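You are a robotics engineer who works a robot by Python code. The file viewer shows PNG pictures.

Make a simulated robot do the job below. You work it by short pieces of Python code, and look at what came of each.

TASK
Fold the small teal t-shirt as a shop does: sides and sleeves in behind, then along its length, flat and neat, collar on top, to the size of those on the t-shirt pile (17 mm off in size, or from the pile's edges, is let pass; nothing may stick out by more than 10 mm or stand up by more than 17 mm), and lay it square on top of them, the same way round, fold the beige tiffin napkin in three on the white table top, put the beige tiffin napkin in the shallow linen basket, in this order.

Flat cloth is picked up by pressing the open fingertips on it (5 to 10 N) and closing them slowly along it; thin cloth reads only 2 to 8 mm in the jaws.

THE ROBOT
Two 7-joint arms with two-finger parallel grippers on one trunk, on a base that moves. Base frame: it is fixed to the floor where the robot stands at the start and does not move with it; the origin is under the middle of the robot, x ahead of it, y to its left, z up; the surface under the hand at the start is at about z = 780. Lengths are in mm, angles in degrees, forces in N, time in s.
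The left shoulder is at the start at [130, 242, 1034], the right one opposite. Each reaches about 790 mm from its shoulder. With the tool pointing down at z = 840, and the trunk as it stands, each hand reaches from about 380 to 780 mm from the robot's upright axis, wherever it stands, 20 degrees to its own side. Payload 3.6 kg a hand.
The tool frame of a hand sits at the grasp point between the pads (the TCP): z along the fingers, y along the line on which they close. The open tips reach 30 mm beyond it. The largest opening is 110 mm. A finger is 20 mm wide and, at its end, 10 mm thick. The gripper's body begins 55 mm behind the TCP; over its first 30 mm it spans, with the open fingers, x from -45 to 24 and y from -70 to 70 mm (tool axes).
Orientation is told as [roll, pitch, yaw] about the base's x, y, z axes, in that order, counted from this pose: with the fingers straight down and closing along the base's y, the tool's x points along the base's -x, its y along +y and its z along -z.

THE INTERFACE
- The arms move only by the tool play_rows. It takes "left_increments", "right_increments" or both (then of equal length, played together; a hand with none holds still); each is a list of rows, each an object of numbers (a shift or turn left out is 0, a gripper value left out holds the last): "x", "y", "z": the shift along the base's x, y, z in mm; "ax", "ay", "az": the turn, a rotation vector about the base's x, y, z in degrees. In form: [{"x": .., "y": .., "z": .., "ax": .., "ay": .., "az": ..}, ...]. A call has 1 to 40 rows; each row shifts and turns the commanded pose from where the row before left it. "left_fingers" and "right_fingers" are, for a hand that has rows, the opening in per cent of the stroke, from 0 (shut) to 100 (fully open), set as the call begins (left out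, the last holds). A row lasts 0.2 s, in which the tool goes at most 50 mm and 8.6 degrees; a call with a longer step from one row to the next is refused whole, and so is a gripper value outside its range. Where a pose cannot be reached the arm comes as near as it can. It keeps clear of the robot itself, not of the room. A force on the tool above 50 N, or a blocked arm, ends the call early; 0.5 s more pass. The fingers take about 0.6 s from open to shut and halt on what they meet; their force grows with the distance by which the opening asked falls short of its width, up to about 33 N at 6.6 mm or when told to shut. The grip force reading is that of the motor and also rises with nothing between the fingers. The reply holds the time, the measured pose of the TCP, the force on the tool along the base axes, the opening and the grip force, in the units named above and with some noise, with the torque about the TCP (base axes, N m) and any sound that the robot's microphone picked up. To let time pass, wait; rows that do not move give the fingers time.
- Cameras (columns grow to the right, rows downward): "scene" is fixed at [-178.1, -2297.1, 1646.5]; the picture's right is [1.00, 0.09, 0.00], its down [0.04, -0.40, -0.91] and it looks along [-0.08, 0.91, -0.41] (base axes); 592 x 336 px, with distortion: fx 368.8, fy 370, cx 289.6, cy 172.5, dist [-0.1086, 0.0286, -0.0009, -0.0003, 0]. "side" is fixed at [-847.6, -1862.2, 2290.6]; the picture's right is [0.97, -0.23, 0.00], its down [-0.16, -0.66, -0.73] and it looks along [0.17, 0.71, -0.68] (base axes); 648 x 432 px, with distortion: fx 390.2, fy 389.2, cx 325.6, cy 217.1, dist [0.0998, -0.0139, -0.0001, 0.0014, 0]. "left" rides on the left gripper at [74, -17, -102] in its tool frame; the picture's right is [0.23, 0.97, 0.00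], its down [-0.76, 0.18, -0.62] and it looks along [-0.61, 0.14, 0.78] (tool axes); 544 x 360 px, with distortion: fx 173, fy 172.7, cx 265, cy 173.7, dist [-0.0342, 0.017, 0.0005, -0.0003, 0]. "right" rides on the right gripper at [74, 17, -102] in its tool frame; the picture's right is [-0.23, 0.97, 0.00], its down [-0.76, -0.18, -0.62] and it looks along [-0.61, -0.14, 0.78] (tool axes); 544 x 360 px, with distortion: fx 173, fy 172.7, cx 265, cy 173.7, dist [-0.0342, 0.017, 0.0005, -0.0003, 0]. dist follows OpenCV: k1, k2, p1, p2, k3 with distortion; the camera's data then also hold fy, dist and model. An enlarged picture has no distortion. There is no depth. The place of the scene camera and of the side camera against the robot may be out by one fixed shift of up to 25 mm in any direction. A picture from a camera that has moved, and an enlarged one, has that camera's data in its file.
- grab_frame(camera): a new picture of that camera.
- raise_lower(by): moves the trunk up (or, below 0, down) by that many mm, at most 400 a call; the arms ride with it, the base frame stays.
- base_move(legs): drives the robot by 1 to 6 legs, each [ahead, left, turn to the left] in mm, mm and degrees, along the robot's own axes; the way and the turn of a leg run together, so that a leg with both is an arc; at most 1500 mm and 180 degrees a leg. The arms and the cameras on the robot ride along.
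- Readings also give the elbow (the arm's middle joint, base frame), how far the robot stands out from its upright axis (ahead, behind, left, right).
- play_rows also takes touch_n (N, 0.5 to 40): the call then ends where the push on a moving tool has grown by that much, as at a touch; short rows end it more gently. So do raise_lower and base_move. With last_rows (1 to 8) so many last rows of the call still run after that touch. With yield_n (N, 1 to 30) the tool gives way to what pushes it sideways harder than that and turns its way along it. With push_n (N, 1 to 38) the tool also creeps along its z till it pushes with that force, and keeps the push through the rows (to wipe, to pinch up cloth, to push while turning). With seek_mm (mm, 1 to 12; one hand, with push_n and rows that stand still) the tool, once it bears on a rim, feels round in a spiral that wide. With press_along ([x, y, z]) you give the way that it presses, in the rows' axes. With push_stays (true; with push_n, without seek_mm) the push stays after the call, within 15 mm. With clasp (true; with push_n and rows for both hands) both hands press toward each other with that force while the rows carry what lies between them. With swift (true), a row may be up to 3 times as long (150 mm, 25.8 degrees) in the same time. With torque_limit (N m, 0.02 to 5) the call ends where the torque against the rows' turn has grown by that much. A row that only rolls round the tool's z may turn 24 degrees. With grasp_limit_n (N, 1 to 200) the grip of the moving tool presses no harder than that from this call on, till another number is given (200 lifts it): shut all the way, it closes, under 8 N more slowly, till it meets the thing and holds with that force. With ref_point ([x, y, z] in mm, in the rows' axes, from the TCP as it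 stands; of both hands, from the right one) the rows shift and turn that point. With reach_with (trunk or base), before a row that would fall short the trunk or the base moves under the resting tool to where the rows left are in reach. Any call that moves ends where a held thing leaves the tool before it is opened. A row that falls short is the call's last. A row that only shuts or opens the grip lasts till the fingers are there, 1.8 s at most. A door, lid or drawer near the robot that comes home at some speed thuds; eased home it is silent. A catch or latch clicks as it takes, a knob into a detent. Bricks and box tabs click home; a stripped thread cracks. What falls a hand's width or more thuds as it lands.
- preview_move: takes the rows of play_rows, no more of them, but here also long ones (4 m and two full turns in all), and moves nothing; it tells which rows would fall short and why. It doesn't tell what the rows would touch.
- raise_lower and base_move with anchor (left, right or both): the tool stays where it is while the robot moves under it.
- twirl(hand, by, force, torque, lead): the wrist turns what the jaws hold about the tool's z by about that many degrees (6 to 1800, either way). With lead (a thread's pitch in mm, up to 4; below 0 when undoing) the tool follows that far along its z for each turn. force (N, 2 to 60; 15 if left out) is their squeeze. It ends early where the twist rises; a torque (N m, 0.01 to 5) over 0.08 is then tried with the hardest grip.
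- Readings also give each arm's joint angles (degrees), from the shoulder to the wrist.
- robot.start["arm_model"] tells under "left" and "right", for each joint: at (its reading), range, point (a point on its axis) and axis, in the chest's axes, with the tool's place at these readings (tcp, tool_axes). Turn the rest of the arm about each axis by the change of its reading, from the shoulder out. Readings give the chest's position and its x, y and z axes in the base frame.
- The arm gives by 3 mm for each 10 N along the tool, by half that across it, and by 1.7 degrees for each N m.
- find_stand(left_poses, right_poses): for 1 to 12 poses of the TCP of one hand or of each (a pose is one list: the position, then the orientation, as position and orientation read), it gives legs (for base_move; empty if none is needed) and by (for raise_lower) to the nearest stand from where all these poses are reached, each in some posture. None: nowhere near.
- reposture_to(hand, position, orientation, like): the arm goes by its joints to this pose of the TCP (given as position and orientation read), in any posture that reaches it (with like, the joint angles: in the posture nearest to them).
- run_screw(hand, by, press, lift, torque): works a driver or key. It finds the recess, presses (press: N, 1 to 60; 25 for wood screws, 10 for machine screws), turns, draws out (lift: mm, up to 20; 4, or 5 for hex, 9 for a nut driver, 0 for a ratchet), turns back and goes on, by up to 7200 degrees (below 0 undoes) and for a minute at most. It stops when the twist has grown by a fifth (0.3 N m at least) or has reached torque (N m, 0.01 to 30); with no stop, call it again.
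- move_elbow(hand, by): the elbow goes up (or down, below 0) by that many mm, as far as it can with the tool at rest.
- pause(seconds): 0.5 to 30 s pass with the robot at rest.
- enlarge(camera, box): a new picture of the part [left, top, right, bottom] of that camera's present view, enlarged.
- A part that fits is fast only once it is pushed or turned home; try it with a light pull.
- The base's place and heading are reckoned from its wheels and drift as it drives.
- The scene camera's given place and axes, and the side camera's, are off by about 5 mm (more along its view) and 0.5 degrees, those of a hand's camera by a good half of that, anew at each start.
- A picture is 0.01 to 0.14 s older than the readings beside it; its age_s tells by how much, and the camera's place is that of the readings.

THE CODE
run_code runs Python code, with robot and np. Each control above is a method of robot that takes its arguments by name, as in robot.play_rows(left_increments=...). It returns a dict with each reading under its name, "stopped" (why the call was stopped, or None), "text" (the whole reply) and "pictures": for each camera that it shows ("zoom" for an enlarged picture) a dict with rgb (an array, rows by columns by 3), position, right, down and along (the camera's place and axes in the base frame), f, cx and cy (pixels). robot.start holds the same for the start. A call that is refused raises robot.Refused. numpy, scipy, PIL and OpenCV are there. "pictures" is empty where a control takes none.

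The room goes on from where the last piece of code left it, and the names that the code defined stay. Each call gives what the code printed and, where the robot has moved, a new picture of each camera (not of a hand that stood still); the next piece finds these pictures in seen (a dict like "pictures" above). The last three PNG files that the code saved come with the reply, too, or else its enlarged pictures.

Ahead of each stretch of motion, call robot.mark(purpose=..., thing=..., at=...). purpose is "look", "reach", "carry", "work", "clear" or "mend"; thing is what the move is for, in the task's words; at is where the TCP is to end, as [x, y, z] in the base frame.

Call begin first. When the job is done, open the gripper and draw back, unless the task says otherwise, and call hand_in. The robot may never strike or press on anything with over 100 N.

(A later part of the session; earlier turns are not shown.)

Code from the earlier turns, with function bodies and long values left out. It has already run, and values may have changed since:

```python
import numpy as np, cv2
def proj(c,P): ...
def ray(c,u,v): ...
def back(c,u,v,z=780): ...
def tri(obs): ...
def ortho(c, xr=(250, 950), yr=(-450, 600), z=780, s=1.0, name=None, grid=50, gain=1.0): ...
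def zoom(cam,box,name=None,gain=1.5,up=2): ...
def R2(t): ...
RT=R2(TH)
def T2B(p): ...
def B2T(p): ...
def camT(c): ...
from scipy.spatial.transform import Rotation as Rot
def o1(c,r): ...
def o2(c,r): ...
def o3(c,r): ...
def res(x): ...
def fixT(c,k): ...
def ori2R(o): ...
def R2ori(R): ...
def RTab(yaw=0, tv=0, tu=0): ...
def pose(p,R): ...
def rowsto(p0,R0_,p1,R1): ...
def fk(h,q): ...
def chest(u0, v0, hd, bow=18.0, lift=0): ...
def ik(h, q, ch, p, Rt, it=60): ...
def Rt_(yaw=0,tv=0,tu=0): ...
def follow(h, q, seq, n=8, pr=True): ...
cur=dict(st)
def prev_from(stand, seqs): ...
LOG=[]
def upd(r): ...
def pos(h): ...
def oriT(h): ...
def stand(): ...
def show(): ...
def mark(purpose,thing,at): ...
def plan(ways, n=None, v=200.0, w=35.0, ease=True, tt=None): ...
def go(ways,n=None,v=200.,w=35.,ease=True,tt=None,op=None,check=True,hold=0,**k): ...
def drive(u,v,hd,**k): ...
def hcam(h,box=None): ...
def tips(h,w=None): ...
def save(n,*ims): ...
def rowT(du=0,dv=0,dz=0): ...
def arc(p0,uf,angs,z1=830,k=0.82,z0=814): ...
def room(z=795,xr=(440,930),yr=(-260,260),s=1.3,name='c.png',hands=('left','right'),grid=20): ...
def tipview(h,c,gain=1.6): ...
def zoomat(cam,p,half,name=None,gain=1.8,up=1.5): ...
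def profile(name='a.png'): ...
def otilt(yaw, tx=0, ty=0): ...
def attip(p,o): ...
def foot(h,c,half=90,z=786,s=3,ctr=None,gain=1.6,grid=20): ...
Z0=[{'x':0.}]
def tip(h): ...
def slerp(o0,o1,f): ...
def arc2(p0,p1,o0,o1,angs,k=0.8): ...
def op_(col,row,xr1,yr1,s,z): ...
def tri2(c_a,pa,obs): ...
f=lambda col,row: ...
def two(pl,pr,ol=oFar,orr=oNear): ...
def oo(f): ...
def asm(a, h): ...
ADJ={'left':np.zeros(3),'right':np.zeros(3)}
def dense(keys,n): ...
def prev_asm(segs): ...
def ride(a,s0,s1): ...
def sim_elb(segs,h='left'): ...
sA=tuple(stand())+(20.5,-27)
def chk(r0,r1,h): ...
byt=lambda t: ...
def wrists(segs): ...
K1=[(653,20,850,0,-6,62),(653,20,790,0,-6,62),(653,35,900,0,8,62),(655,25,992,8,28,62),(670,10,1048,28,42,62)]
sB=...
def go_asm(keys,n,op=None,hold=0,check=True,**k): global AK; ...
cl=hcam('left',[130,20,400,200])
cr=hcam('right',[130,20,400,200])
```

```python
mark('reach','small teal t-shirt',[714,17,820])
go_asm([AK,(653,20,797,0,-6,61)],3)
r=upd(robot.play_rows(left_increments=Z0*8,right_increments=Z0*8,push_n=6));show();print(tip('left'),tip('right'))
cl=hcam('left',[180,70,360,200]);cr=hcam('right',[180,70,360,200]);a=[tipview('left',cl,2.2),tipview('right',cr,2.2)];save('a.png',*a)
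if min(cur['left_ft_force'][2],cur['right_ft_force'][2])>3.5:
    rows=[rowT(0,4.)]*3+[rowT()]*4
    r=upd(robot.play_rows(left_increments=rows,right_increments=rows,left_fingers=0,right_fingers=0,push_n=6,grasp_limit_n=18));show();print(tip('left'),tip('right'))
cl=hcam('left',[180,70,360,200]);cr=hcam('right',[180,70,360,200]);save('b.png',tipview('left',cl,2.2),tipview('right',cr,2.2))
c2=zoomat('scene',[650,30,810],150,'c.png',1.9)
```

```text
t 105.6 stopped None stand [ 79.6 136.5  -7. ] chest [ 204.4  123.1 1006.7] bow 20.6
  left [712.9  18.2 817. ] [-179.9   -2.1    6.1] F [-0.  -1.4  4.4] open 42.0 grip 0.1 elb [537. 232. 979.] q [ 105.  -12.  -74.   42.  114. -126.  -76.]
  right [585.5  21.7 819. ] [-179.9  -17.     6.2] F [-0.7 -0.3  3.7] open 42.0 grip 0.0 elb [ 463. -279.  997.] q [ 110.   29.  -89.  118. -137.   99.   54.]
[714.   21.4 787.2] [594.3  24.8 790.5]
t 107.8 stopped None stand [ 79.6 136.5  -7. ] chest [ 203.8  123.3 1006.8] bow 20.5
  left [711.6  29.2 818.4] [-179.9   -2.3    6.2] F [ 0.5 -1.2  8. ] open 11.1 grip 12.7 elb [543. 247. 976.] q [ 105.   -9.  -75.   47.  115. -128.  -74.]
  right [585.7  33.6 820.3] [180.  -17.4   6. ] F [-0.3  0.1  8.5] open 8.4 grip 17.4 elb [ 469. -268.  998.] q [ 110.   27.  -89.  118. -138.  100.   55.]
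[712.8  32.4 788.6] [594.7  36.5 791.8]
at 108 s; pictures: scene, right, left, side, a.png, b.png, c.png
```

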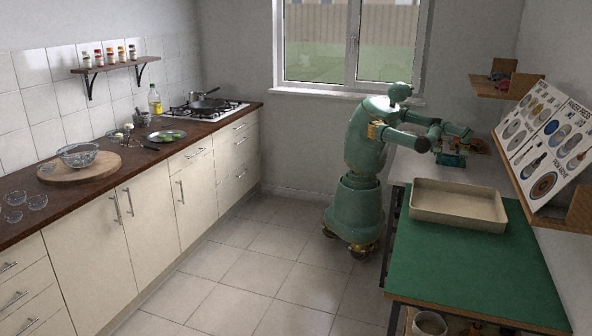

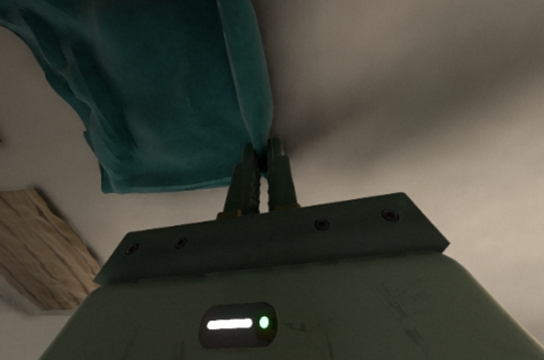

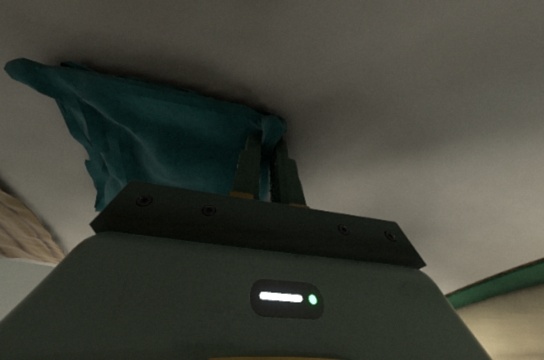

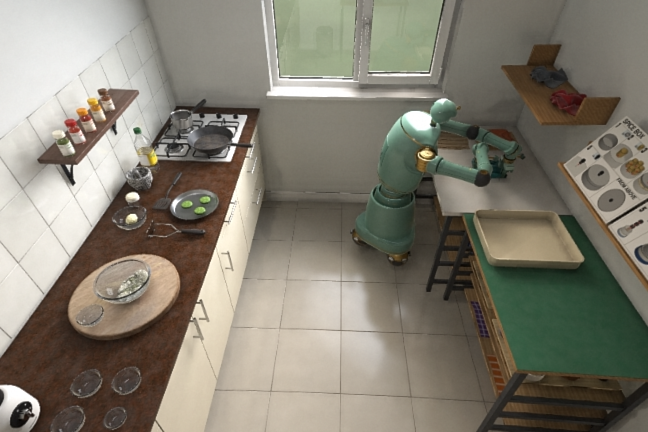

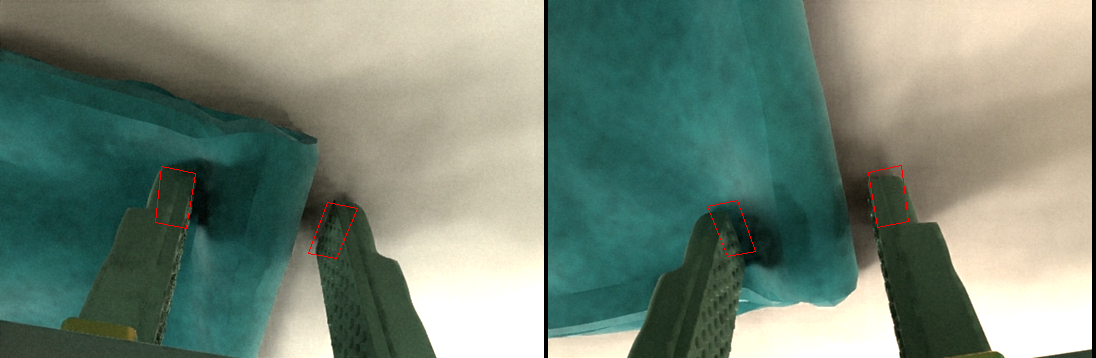

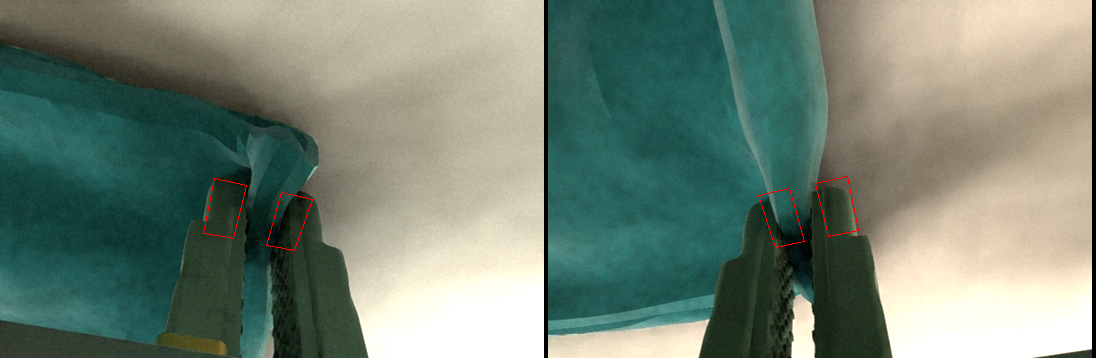

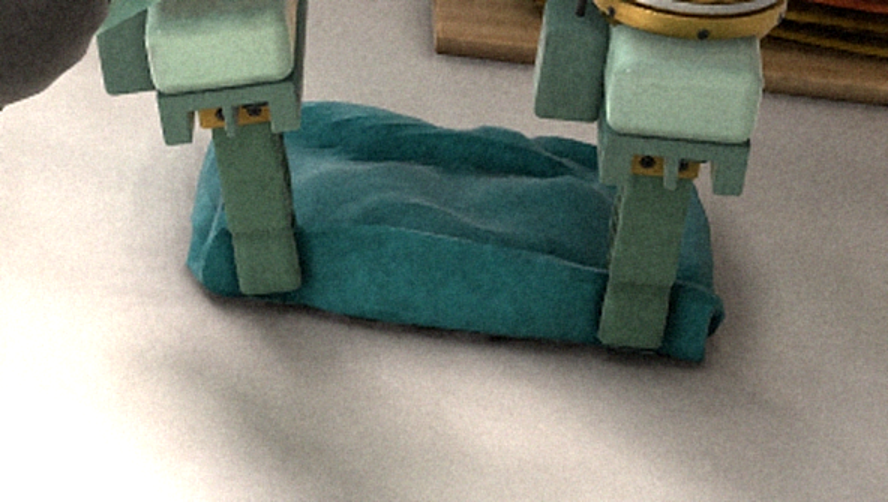

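```python
mark('carry','small teal t-shirt',[700,460,875])
go_asm([(653.7,32.4,789,0,-6,59),(653,45,860,0,2,59.5),(653,48,930,2,14,60),(657,32,1000,12,30,60),(670,12,1050,28,42,60)],16);show()
c1=zoomat('side',[670,20,940],260,'a.png',1.7);c2=zoomat('scene',[670,20,940],260,'b.png',1.7)
```

```text
t 112.0 stopped None stand [ 79.6 136.5  -7. ] chest [ 204.9  123.4 1006.7] bow 20.6
  left [ 714.1   59.  1069. ] [-158.1  -20.   -38.1] F [ 0.2 -0.1 -0.3] open 6.9 grip 25.8 elb [ 563.  382. 1034.] q [ 114.   15.  -53.   83.  111. -105.  -46.]
  right [ 601.7    2.  1070.4] [-155.5  -33.4  -31.5] F [ 0.5  0.7 -1.2] open 6.6 grip 24.6 elb [ 393. -185. 1233.] q [ 160.   13. -104.  103. -125.  121.   -2.]
at 113 s; pictures: scene, right, left, side, a.png, b.png
```

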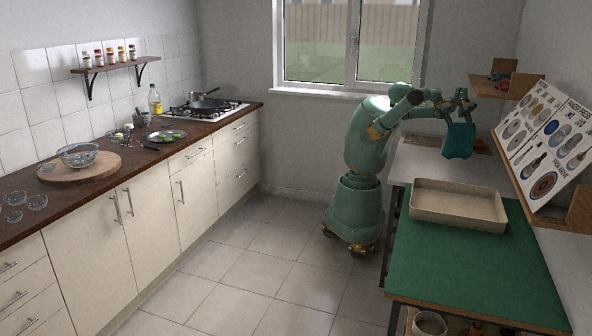

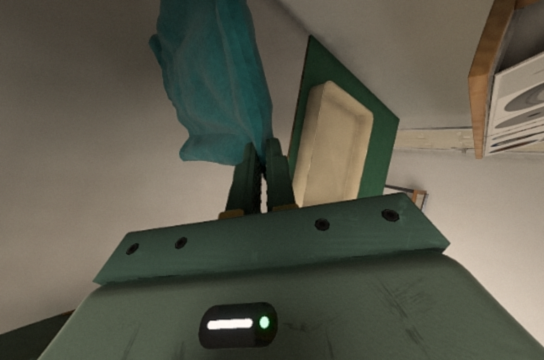

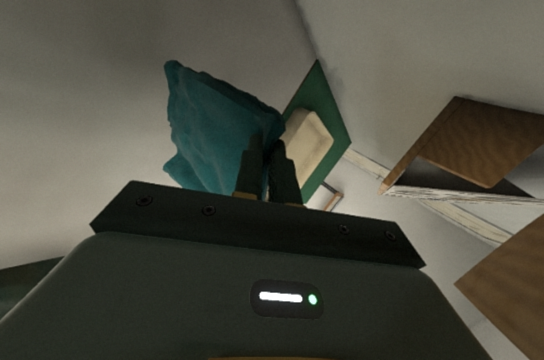

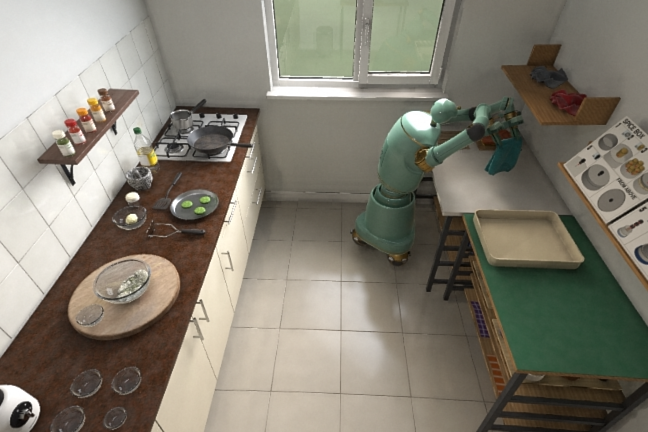

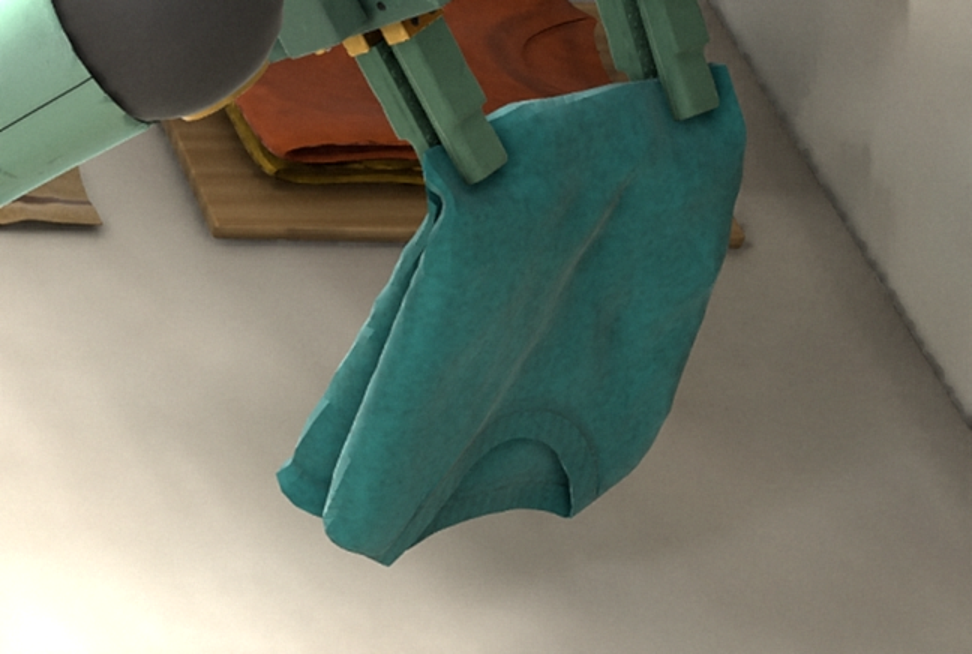

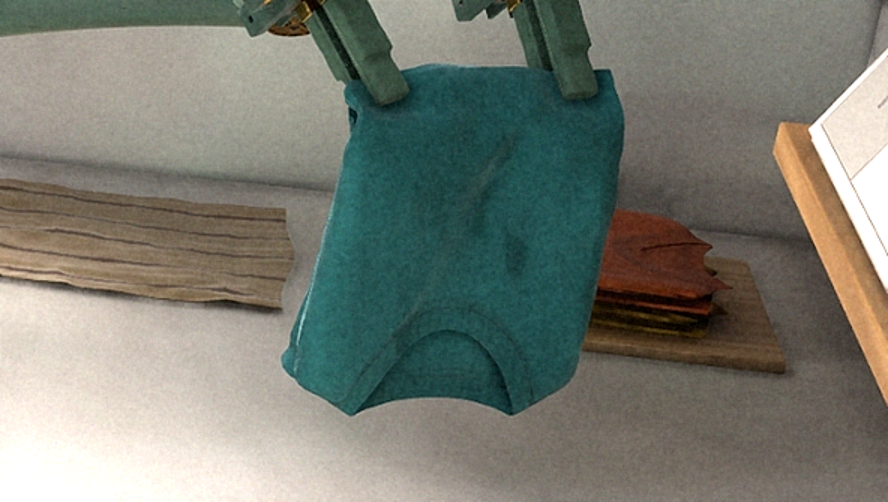

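```python
def inasm(P):
    M=(tip('left')+tip('right'))/2;d=tip('left')-tip('right');psi=np.arctan2(d[1],d[0])
    q=R2(-psi)@(np.array(P)-M);return np.array([q[0],-q[1],q[2]])   # along line (to left hand), forward, up
for n,a,b in(('neckR',(388,566),(352,416)),('neckL',(571,517),(513,416)),('hemR',(277,476),(282,360)),('topL',(726,65),(610,70)),('V',(525,438),(447,329)),('tipL',(698,113),(578,97)),('tipR',(490,172),(394,100))):
    P,e=tri([(c1,a[0]/1.5,a[1]/1.5),(c2,b[0]/1.5,b[1]/1.5)]);print(n,P,np.round(e,1),inasm(P))
print(tip('left'),tip('right'),[q.mean(0) for q in tips('left')],[q.mean(0) for q in tips('right')])
```

```text
neckR [628.8 -41.6 849.6] [0.4 0.4] [ -63.4   32.1 -198.3]
neckL [726.6   3.2 847.6] [0.4 0.4] [  44.2   35.4 -200.3]
hemR [584.7   6.8 864.8] [0.1 0.1] [ -81.3  -30.9 -183.2]
topL [ 744.5   52.9 1065.4] [0.2 0.2] [82.3 -1.2 17.5]
V [676.1 -26.8 911.9] [1.8 1.8] [ -14.4   39.9 -136. ]
tipL [ 727.8   29.7 1053.3] [0.9 0.9] [57.1 12.2  5.3]
tipR [ 619.4  -25.6 1054.6] [0.5 0.5] [-64.7  13.6   6.7]
[ 724.3   41.6 1046.8] [ 618.2  -11.1 1049.1] [array([ 721.4,   47.1, 1041.1]), array([ 727.3,   36.1, 1052.5])] [array([ 615.3,   -5.6, 1043.5]), array([ 621.1,  -16.5, 1054.6])]
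at 113 s; pictures: none, as the robot has not moved
```

```python
sA=tuple(stand())+(20.5,-27)
for sB in((76,100,21,20.5,-27),(78,108,20,20.5,-27),(78,95,20,20.5,-27),(76,85,21,20.5,-27),(78,110,18,20.5,-27)):
  for umax,pm in((905,80),(915,85)):
    first=ride(AK,sA,sB)
    K2=[first,(780,390,1052,78,64,60),(umax,462,1040,90,pm,60),(umax-5,462,1000,90,pm,60),(830,462,975,90,46,60),(755,461,910,90,22,60),(707,460,850,90,8,60),(675,460,850,90,-2,60)]
    segs=[(sB,K2,26)]
    e=sim_elb(segs);w=wrists(segs)
    print(sB,umax,np.round(first[:2]),prev_asm(segs)[:110],'elbow v first',e[0,:3].round(),'last max',e[10:,1].max().round(),'min q4',e[:,7].min().round(),sim_elb(segs,'right')[:,7].min().round())
```

```text
(76, 100, 21, 20.5, -27) 905 [656. 267.] every row is in reach elbow v first [ 389.  542. 1037.] last max 525.0 min q4 41.0 43.0
(76, 100, 21, 20.5, -27) 915 [656. 267.] every row is in reach elbow v first [ 389.  542. 1037.] last max 522.0 min q4 37.0 41.0
(78, 108, 20, 20.5, -27) 905 [661. 265.] every row is in reach elbow v first [ 398.  544. 1037.] last max 537.0 min q4 46.0 44.0
(78, 108, 20, 20.5, -27) 915 [661. 265.] every row is in reach elbow v first [ 398.  544. 1037.] last max 535.0 min q4 43.0 43.0
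(78, 95, 20, 20.5, -27) 905 [661. 252.] every row is in reach elbow v first [ 398.  531. 1037.] last max 526.0 min q4 44.0 37.0
(78, 95, 20, 20.5, -27) 915 [661. 252.] every row is in reach elbow v first [ 398.  531. 1037.] last max 524.0 min q4 41.0 35.0
(76, 85, 21, 20.5, -27) 905 [656. 252.] every row is in reach elbow v first [ 389.  527. 1037.] last max 512.0 min q4 37.0 33.0
(76, 85, 21, 20.5, -27) 915 [656. 252.] every row is in reach elbow v first [ 389.  527. 1037.] last max 510.0 min q4 33.0 31.0
(78, 110, 18, 20.5, -27) 905 [666. 247.] every row is in reach elbow v first [ 414.  535. 1037.] last max 545.0 min q4 51.0 37.0
(78, 110, 18, 20.5, -27) 915 [666. 247.] every row is in reach elbow v first [ 414.  535. 1037.] last max 544.0 min q4 49.0 35.0
at 113 s; pictures: scene, side
```

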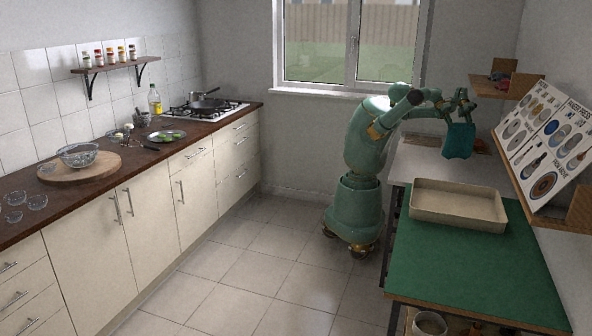

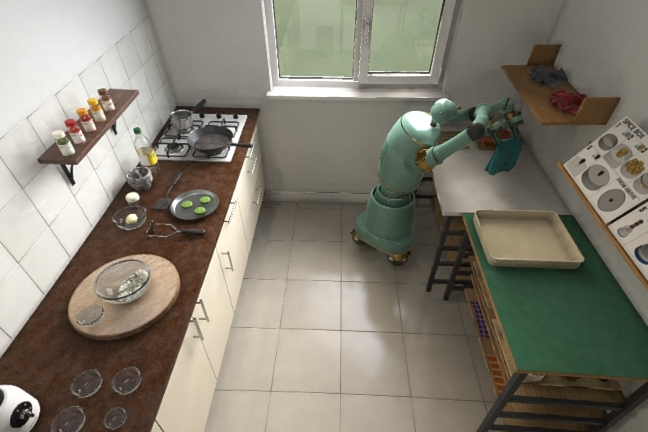

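```python
mark('carry','small teal t-shirt',[875,520,1050])
s0_=stand();r=drive(75,102,20);show()
M=(tip('left')+tip('right'))/2;first=ride(AK,s0_,stand());print(M,np.round(first))
ADJ['right']=np.array([0,0.,2])
go_asm([first,(780,395,1052,78,64,60),(900,464,1045,90,80,60)],14);show()
r=upd(robot.pause(seconds=0.6))
c1=zoomat('side',[870,460,920],240,'a.png',2.0);c2=zoomat('scene',[850,460,920],240,'b.png',2.0)
```

```text
t 115.3 stopped None stand [ 78.5 101.1  19.7] chest [ 193.3  147.  1006.7] bow 20.6
  left [ 677.7  317.4 1068.8] [-132.8  -34.4  -26.3] F [ 0.2 -0.4 -0.3] open 6.9 grip 25.3 elb [ 397.  538. 1033.] q [ 113.   15.  -53.   83.  111. -105.  -46.]
  right [ 602.3  215.9 1070.6] [-123.1  -43.6  -10.9] F [ 0.1  0.5 -1.3] open 6.6 grip 24.2 elb [ 499.  -45. 1233.] q [ 160.   13. -104.  104. -125.  120.   -2.]
[ 658.8  259.1 1047.9] [ 662.  255. 1050.   55.   42.   60.]
STOPPED stopped in row 7 (left hand): the arm was blocked (forearm on something outside); the commanded pose is now the measured one
t 118.2 stopped stopped in row 7 (left hand): the arm was blocked (forearm on something outside); the commanded pose is now the measured one stand [ 78.6 101.1  19.5] chest [ 194.5  147.7 1006.7] bow 20.7
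  left [ 724.4  405.  1065.6] [-122.4  -50.5  -25.3] F [ 0.3  0.3 -0.4] open 6.9 grip 25.7 elb [387. 557. 982.] q [103.  18. -42.  84.  89. -97. -50.]
  right [ 676.3  288.4 1067.3] [-103.2  -55.8   -1.8] F [-0.   1.1 -2.1] open 6.6 grip 23.9 elb [ 510.    3. 1211.] q [ 154.    5. -110.   91. -134.  105.  -11.]
at 120 s; hardest press of base, trunk or arm so far: 56 N; pictures: scene, right, left, side, a.png, b.png
```

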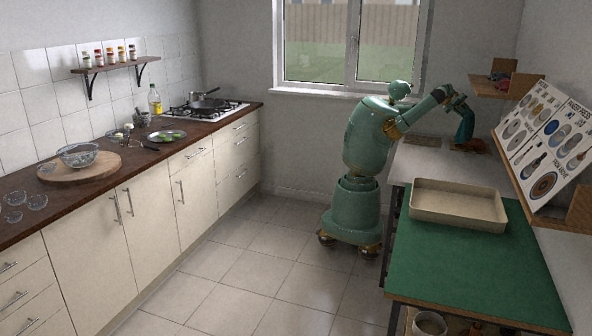

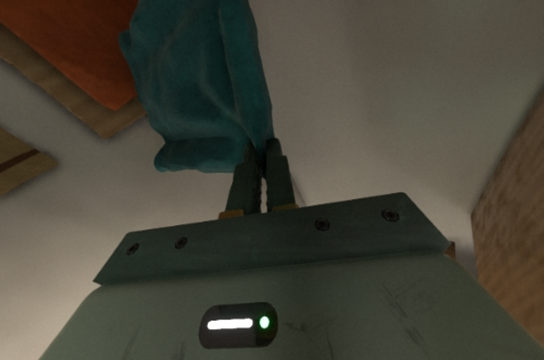

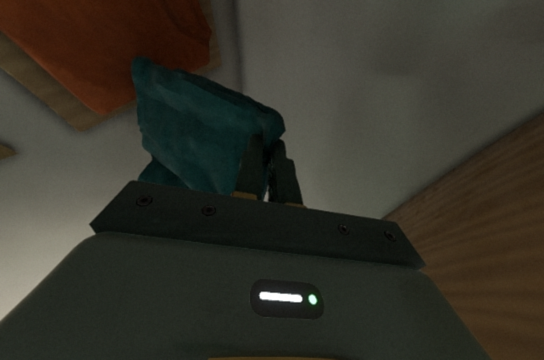

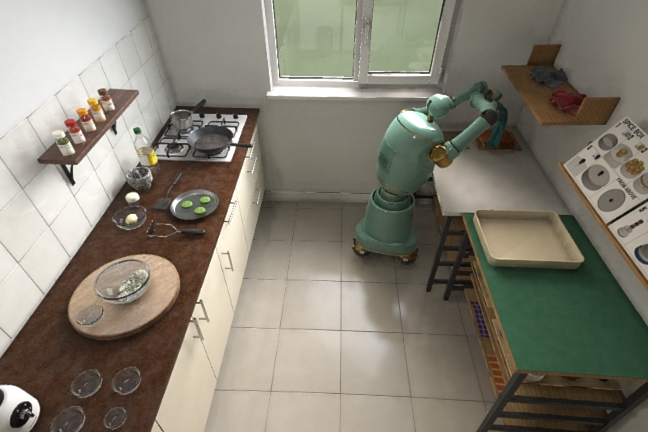

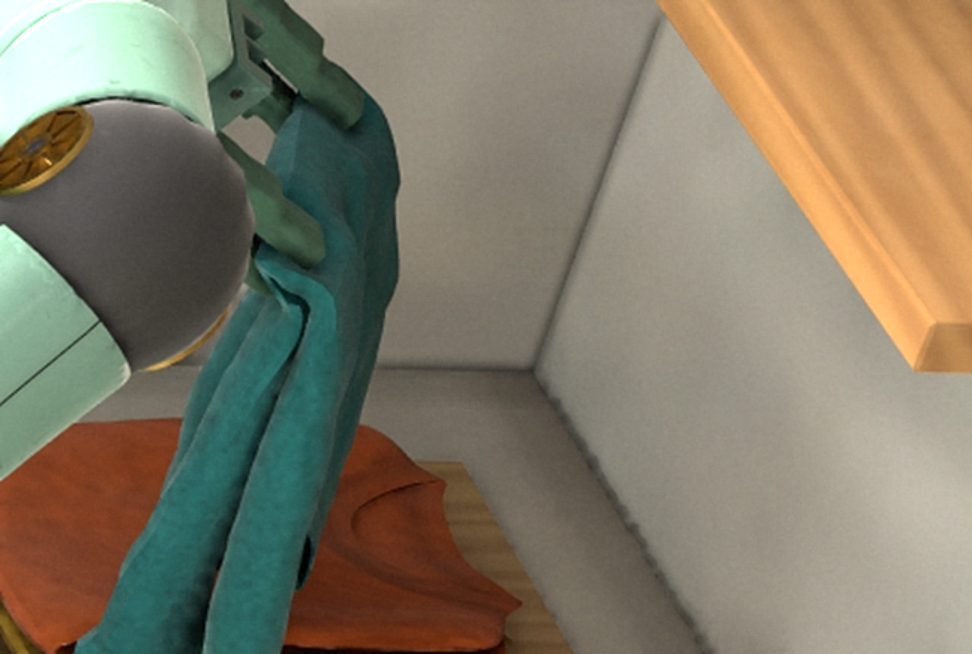

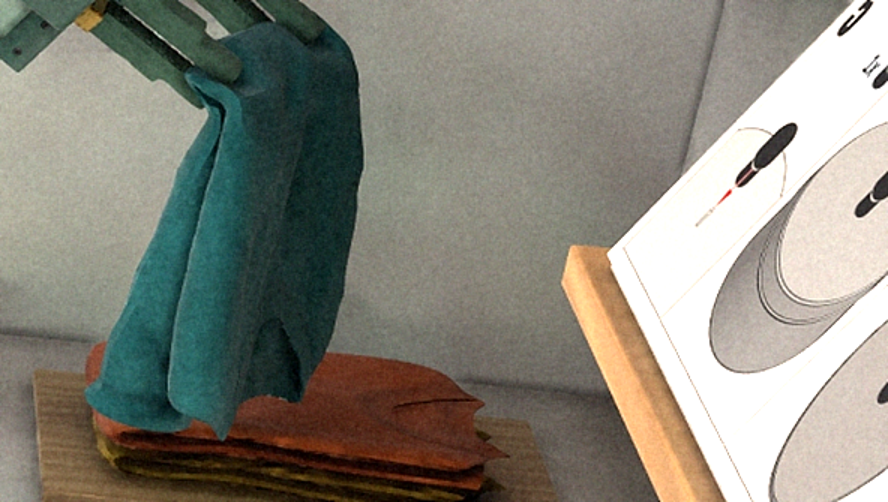

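```python
print(cur['stands out'],LOG[-2]['text'][-300:])
c1=zoomat('side',[400,590,1020],220,'a.png',1.3);c2=zoomat('scene',[400,590,1020],220,'b.png',1.5)
def cur_asm():
    M=(tip('left')+tip('right'))/2-ADJ['right']/2;d=tip('left')-tip('right');psi=np.degrees(np.arctan2(d[1],d[0]))
    z=(R2(-np.radians(psi))@RT.T@ori2R(cur['left_orientation']))[:,2]
    return (M[0],M[1],M[2],psi,np.degrees(np.arctan2(-z[1],-z[2])),np.linalg.norm(d[:2])/2)
A0=cur_asm();print(np.round(A0,1))
sB=tuple(stand())+(20.6,-27)
for mid in ((800,345,1052,70,60,60),(810,360,1052,72,62,60),(790,330,1052,68,56,60)):
    K2=[A0,mid,(870,420,1050,83,72,60),(905,464,1045,90,80,60)]
    e=sim_elb([(sB,K2,14)]);print(mid,prev_asm([(sB,K2,14)])[:150]);print(e[:,:3].round().T, e[:,7].round())
    print(wrists([(sB,K2,14)]).round().T[[0,2,3,5]])
```

```text
[750.0, 310.0, 400.0, 310.0] .7, 88.4, 1006.7]
chest axes: [[0.9337, 0.0588, -0.3531], [-0.0631, 0.998, -0.0007], [0.3523, 0.0229, 0.9356]]
hardest press of base, trunk or arm so far: 56 N
stops so far: 2
stopped in row 7 (left hand): the arm was blocked (forearm on something outside); the commanded pose is now the measured one
[ 723.4  340.  1049.5   66.9   54.8   59.1]
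(800, 345, 1052, 70, 60, 60) every row is in reach
[[385. 388. 393. 400. 406. 410. 412. 412. 411. 411. 411. 412. 414. 415. 416.]
 [553. 550. 542. 530. 520. 511. 507. 507. 508. 509. 508. 506. 502. 500. 498.]
 [982. 983. 985. 988. 991. 994. 994. 992. 990. 987. 987. 986. 987. 987. 988.]] [82. 81. 77. 72. 67. 62. 59. 57. 55. 53. 50. 47. 43. 41. 40.]
[[ 578.  584.  596.  613.  628.  640.  649.  655.  659.  664.  670.  676.  683.  687.  688.]
 [1176. 1176. 1174. 1171. 1167. 1161. 1155. 1146. 1137. 1127. 1117. 1106. 1094. 1086. 1083.]
 [ 517.  522.  535.  554.  572.  588.  602.  616.  630.  644.  658.  672.  686.  694.  698.]
 [1173. 1172. 1171. 1168. 1164. 1159. 1152. 1144. 1135. 1126. 1116. 1105. 1094. 1087. 1084.]]
(810, 360, 1052, 72, 62, 60) every row is in reach
[[385. 387. 392. 398. 403. 406. 409. 410. 411. 411. 411. 413. 414. 415. 416.]
 [553. 550. 543. 534. 525. 518. 513. 510. 510. 509. 508. 505. 502. 499. 498.]
 [982. 983. 984. 986. 987. 989. 990. 990. 988. 987. 986. 986. 987. 987. 988.]] [82. 81. 78. 73. 68. 64. 60. 58. 55. 53. 50. 47. 43. 41. 40.]
[[ 578.  583.  594.  609.  623.  635.  645.  653.  659.  664.  670.  677.  683.  687.  688.]
 [1176. 1175. 1173. 1169. 1165. 1159. 1152. 1145. 1136. 1126. 1116. 1105. 1094. 1086. 1083.]
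 [ 517.  522.  534.  552.  569.  586.  601.  616.  630.  645.  659.  673.  686.  694.  698.]
 [1173. 1172. 1170. 1166. 1162. 1156. 1150. 1143. 1134. 1125. 1115. 1105. 1094. 1087. 1084.]]
(790, 330, 1052, 68, 56, 60) every row is in reach
[[ 385.  389.  396.  405.  411.  416.  416.  415.  413.  411.  410.  412.  413.  415.  415.]
 [ 553.  548.  538.  522.  508.  498.  497.  500.  505.  509.  510.  507.  504.  501.  499.]
 [ 982.  984.  989.  996. 1004. 1009. 1009. 1004.  997.  991.  988.  987.  987.  988.  989.]] [82. 80. 76. 69. 63. 57. 55. 54. 54. 53. 51. 48. 44. 41. 40.]
[[ 578.  584.  598.  619.  636.  649.  656.  660.  661.  664.  669.  675.  682.  687.  688.]
 [1176. 1176. 1177. 1177. 1175. 1172. 1165. 1155. 1143. 1130. 1118. 1107. 1094. 1086. 1083.]
 [ 517.  523.  537.  558.  577.  593.  606.  618.  630.  642.  656.  670.  685.  694.  698.]
 [1173. 1173. 1173. 1173. 1172. 1169. 1162. 1153. 1141. 1129. 1117. 1106. 1094. 1087. 1084.]]
at 120 s; hardest press of base, trunk or arm so far: 56 N; pictures: scene, side, a.png, b.png
```

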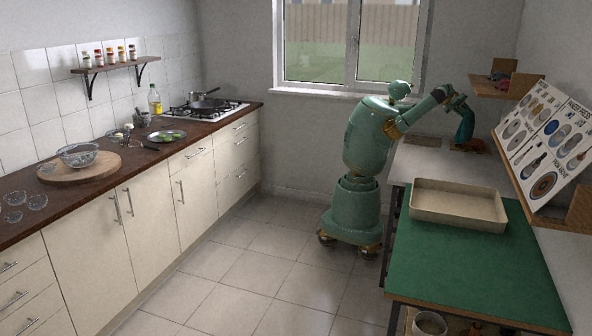

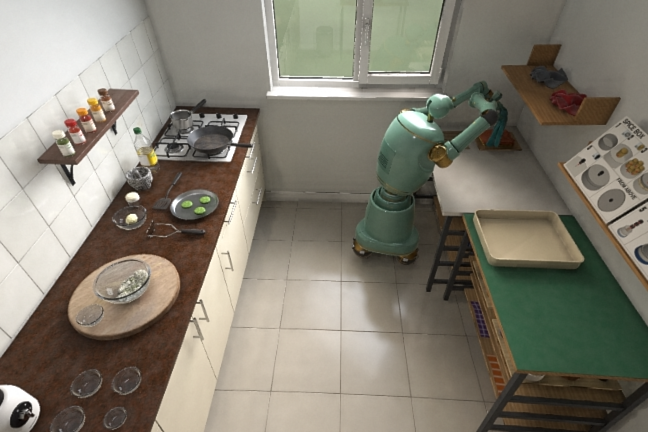

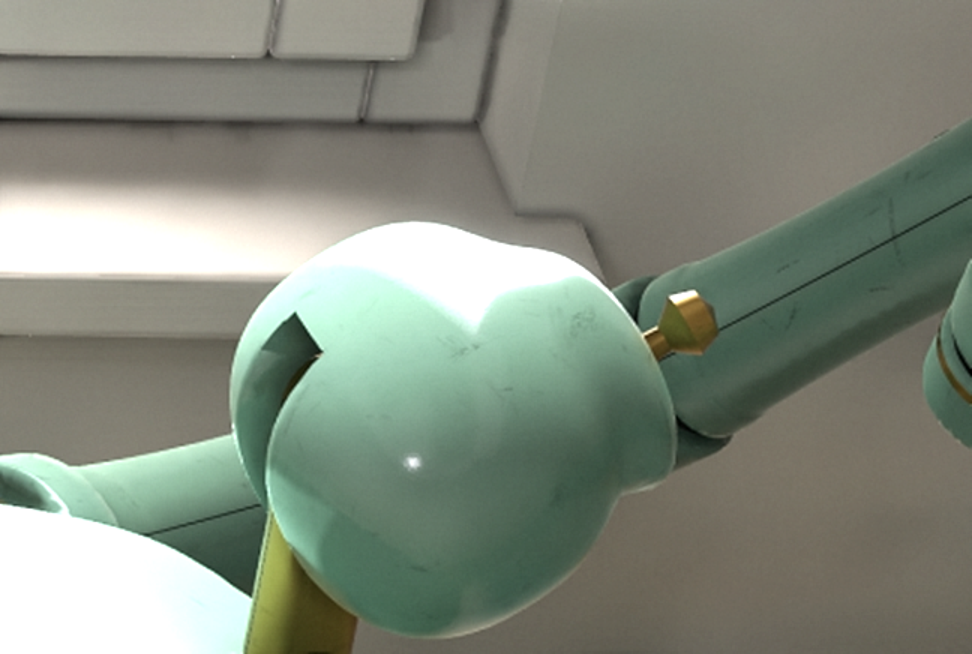

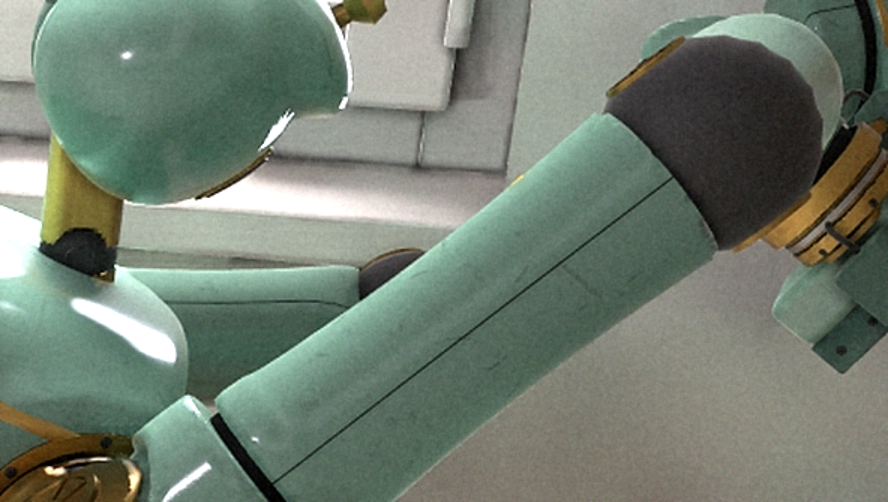

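```python
def guard(kw,lim=535,verbose=False):
    ch=(B2T(cur['chest position']),RT.T@np.array(cur['chest axes']).T)
    for h in('left','right'):
        if h+'_increments' not in kw: continue
        q=np.array(cur[h+'_joint angles']);p=np.array(cur[h+'_position']);R=ori2R(cur[h+'_orientation']);v0=B2T(cur[h+'_elbow'])[1];E=[]
        for r in kw[h+'_increments']:
            p=p+[r.get(k,0) for k in'xyz'];R=Rot.from_rotvec(np.radians([r.get(k,0) for k in('ax','ay','az')])).as_matrix()@R
            q,ep,er,el=ik(h,q,ch,B2T(p),RT.T@R);w=B2T(p-190*R[:,2]);E.append(np.r_[el,w])
        E=np.array(E)
        if verbose: print(h,E.round().T)
        if E[:,1].max()>max(lim,v0+0.5): raise RuntimeError('elbow near sill %s'%E[:,1].round())
        if E[:,4].max()>590: raise RuntimeError('wrist near wall')
        if ((E[:,3]>630)&(E[:,5]>1205)).any() or ((E[:,0]>620)&(E[:,2]>1190)).any(): raise RuntimeError('near shelf')
        if (E[:,2]<880).any(): raise RuntimeError('elbow low')
def go_asm(keys,n,op=None,hold=0,check=True,**k):
    A=dense(keys,n);kw={}
    for h in('left','right'):
        p=pos(h);R=RT.T@ori2R(cur[h+'_orientation']);q0,Rq0=asm(A[0],h)
        dp=p-q0;dr=Rot.from_matrix(R@Rq0.T).as_rotvec();rows=[]
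        for i,a in enumerate(A[1:]):
            f=1-(i+1)/n;q,Rq=asm(a,h);q=q+dp*f;Rq=Rot.from_rotvec(dr*f).as_matrix()@Rq
            rows.append(rowsto(T2B(p),RT@R,T2B(q),RT@Rq));p,R=q,Rq
        kw[h+'_increments']=rows+[{'x':0.}]*hold
    guard(kw)
    t=robot.preview_move(**kw)['text']
    if 'every row is in reach' not in t: raise RuntimeError(t)
    for h,o in (op or {}).items(): kw[h+'_fingers']=float(o/1.1)
    r=upd(robot.play_rows(**kw,**k))
    if r['stopped']: print('STOPPED',r['stopped'])
    global AK;AK=tuple(A[-1]);return r
def go(ways,n=None,v=200.,w=35.,ease=True,tt=None,op=None,hold=0,**k):
    kw=plan(ways,n,v,w,ease,tt)
    for h in ways: kw[h+'_increments']+=[{'x':0.}]*hold
    guard(kw)
    t=robot.preview_move(**kw)['text']
    if 'every row is in reach' not in t: raise RuntimeError(t)
    for h,o in (op or {}).items(): kw[h+'_fingers']=float(np.clip(o/1.1,0,100))
    r=upd(robot.play_rows(**kw,**k))
    if r['stopped']: print('STOPPED',r['stopped'])
    return r
mark('carry','small teal t-shirt',[875,524,1050])
go_asm([A0,(795,335,1052,68,57,60),(870,420,1050,83,72,60),(905,464,1043,90,80,60)],12,hold=2);show()
c1=zoomat('side',[870,460,920],240,'a.png',2.0);c2=zoomat('scene',[850,460,920],240,'b.png',2.0)
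cl=hcam('left');cr=hcam('right')
```

```text
t 124.0 stopped None stand [ 72.2 100.3  19.8] chest [ 193.6  146.1 1006.7] bow 20.6
  left [ 875.   524.9 1048.6] [-79.2 -79.8  11. ] F [ 0.3  0.1 -0.4] open 6.6 grip 25.6 elb [415. 507. 983.] q [103.   8. -41.  43.  50. -40. -73.]
  right [ 876.2  397.6 1050.1] [-31.6 -70.3  60. ] F [-1.3  0.2 -1.6] open 6.3 grip 23.4 elb [ 540.   98. 1079.] q [ 128.  -10. -116.   37. -150.   53.  -17.]
at 126 s; hardest press of base, trunk or arm so far: 56 N; pictures: scene, right, left, side, a.png, b.png
```

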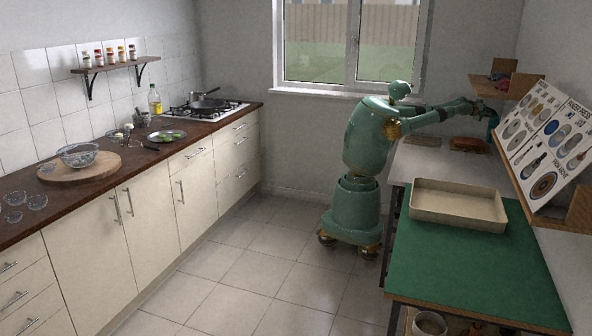

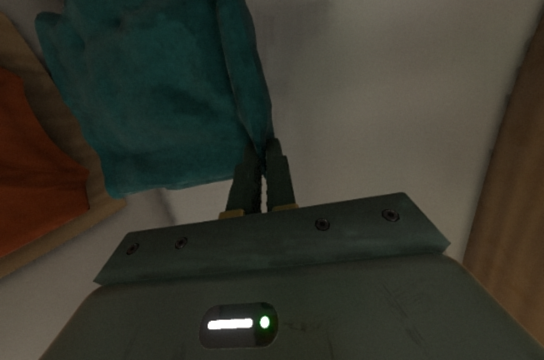

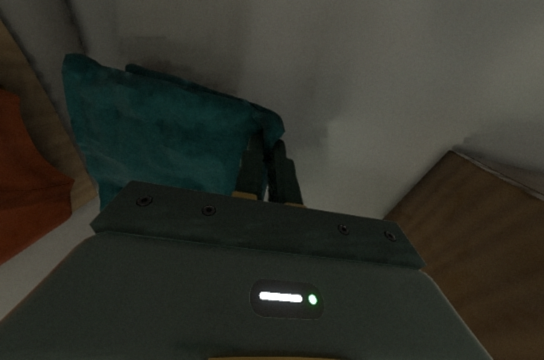

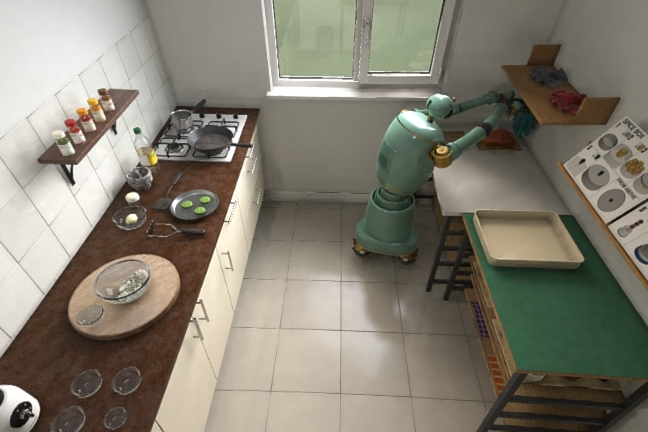

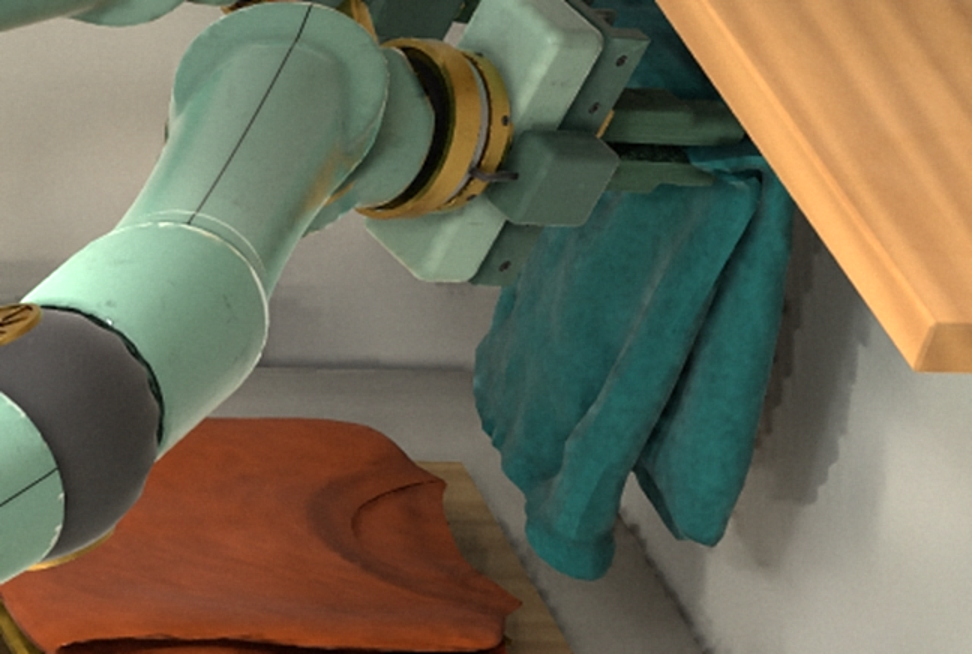

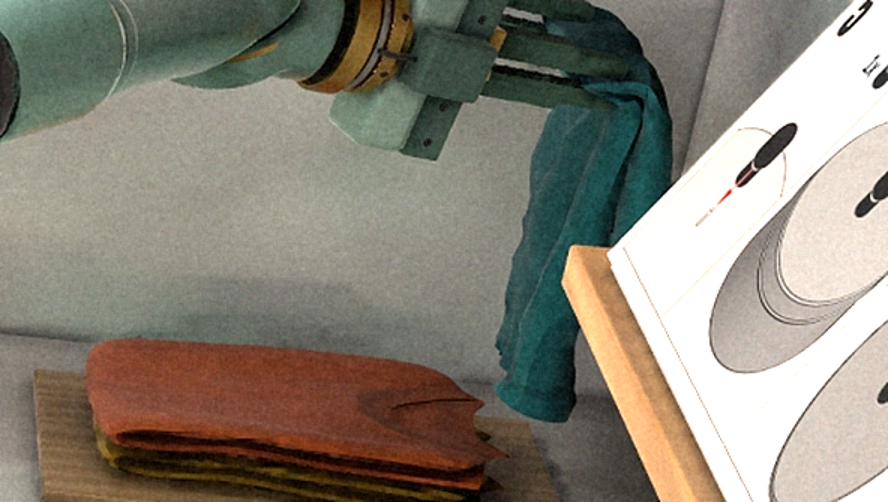

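```python
d1=zoomat('side',[900,450,860],120,'a.png',2.4);d2=zoomat('scene',[890,450,860],120,'b.png',2.4)
for n,a,b in(('hemR bottom',(590,580),(555,421)),('hemR near',(527,535),(495,392)),('hemL',(476,380),(499,350)),('finger R',(738,176),(614,100))):
    P,e=tri([(c1,a[0]/1.5,a[1]/1.5),(c2,b[0]/1.5,b[1]/1.5)]);print(n,P,np.round(e,1))
print(tip('left'),tip('right'),[q.mean(0) for q in tips('right')])
save('c.png',*[ortho(c,(780,1000),(320,600),z=z,s=2,gain=3.2,grid=20) for c,z in((cl,820),(cr,820))])
```

```text
hemR bottom [912.4 385.1 850. ] [2.2 2.2]
hemR near [882.9 395.8 862.2] [0.8 0.8]
hemL [906.6 545.3 846.9] [5.4 5.4]
finger R [ 903.7  375.8 1040. ] [1.3 1.3]
[ 904.5  525.9 1043.4] [ 904.5  406.4 1045.1] [array([ 903.1,  406.4, 1037. ]), array([ 905.9,  406.4, 1053.1])]
at 126 s; hardest press of base, trunk or arm so far: 56 N; pictures: a.png, b.png, c.png
```

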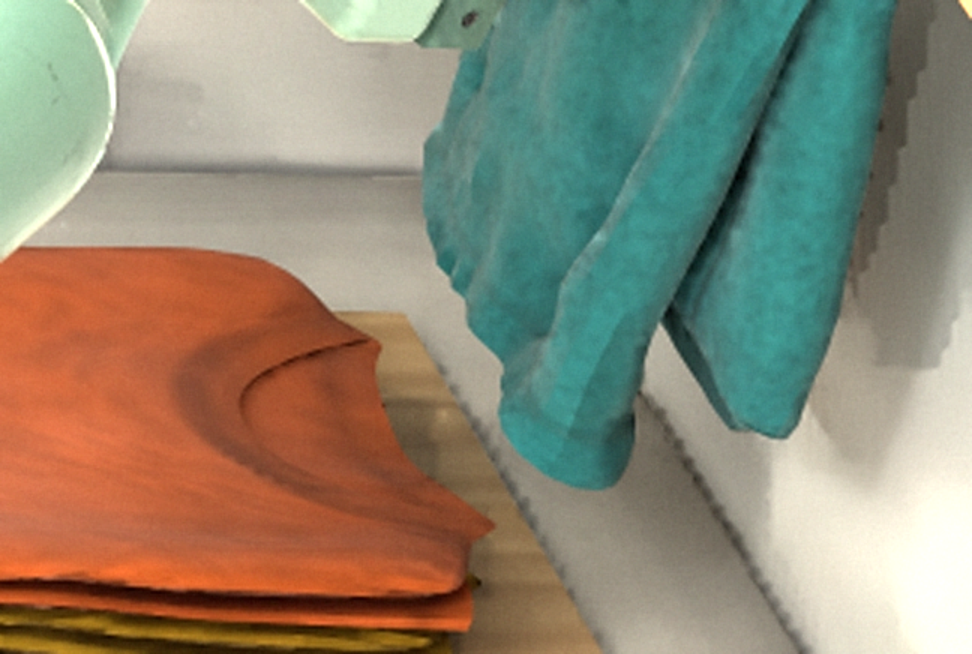

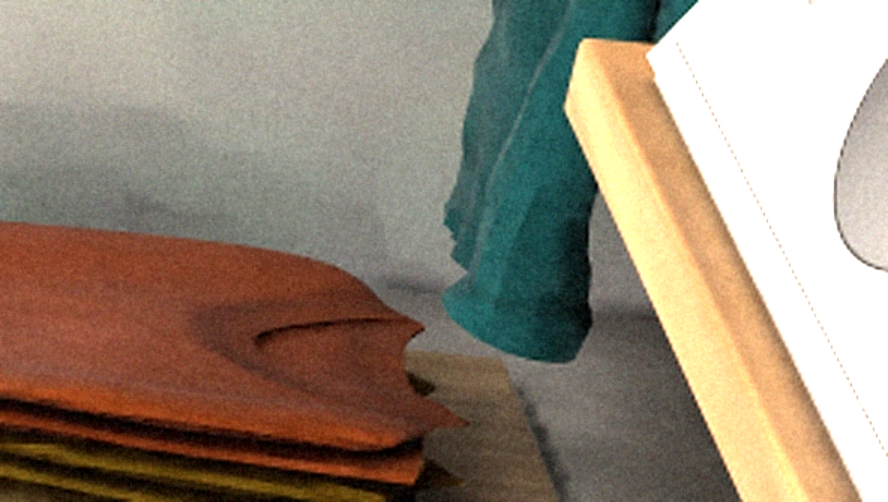

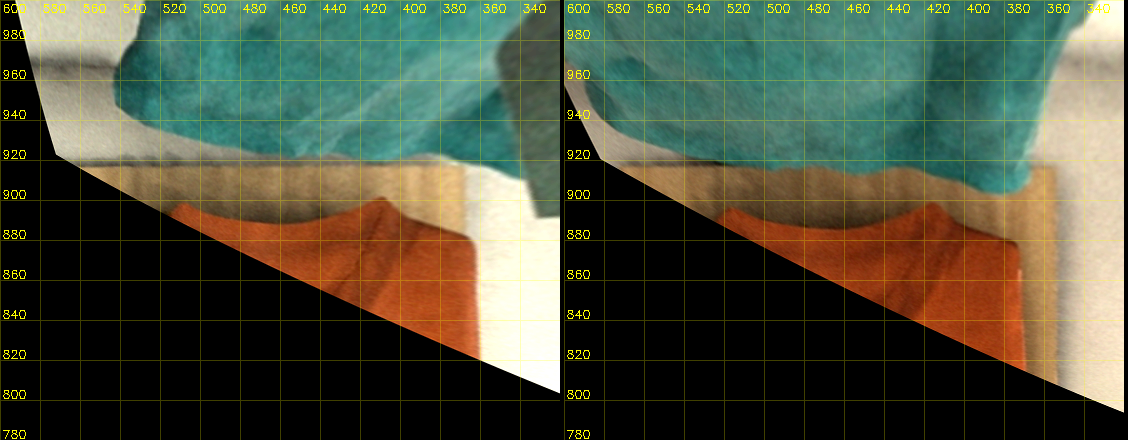

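```python
mark('carry','small teal t-shirt',[696,523,878])
go_asm([AK,(893,463,1018,90,76,60),(865,463,1000,90,62,60),(820,463,972,90,42,60)],8);show()
d1=zoomat('side',[830,460,880],170,'a.png',2.3);d2=zoomat('scene',[830,460,880],170,'b.png',2.3)
cl=hcam('left');cr=hcam('right')
save('c.png',*[ortho(c,(700,980),(320,600),z=z,s=2,gain=3.2,grid=20) for c,z in((cl,830),(cr,830))])
```

```text
t 128.0 stopped None stand [ 72.2 100.2  19.8] chest [ 193.7  145.9 1006.7] bow 20.6
  left [800.3 522.  994.8] [-88.5 -42.2   2.5] F [ 0.5 -0.2 -0.3] open 6.6 grip 25.6 elb [ 414.  512. 1005.] q [107.   9. -40.  46.  72. -94. -58.]
  right [801.2 393.8 995.8] [-75.2 -40.   22.6] F [-0.4  0.3 -1.1] open 6.3 grip 23.5 elb [ 543.   84. 1097.] q [ 130.   -7. -103.   42. -119.   73.  -43.]
at 128 s; hardest press of base, trunk or arm so far: 56 N; pictures: scene, right, left, side, a.png, b.png, c.png
```

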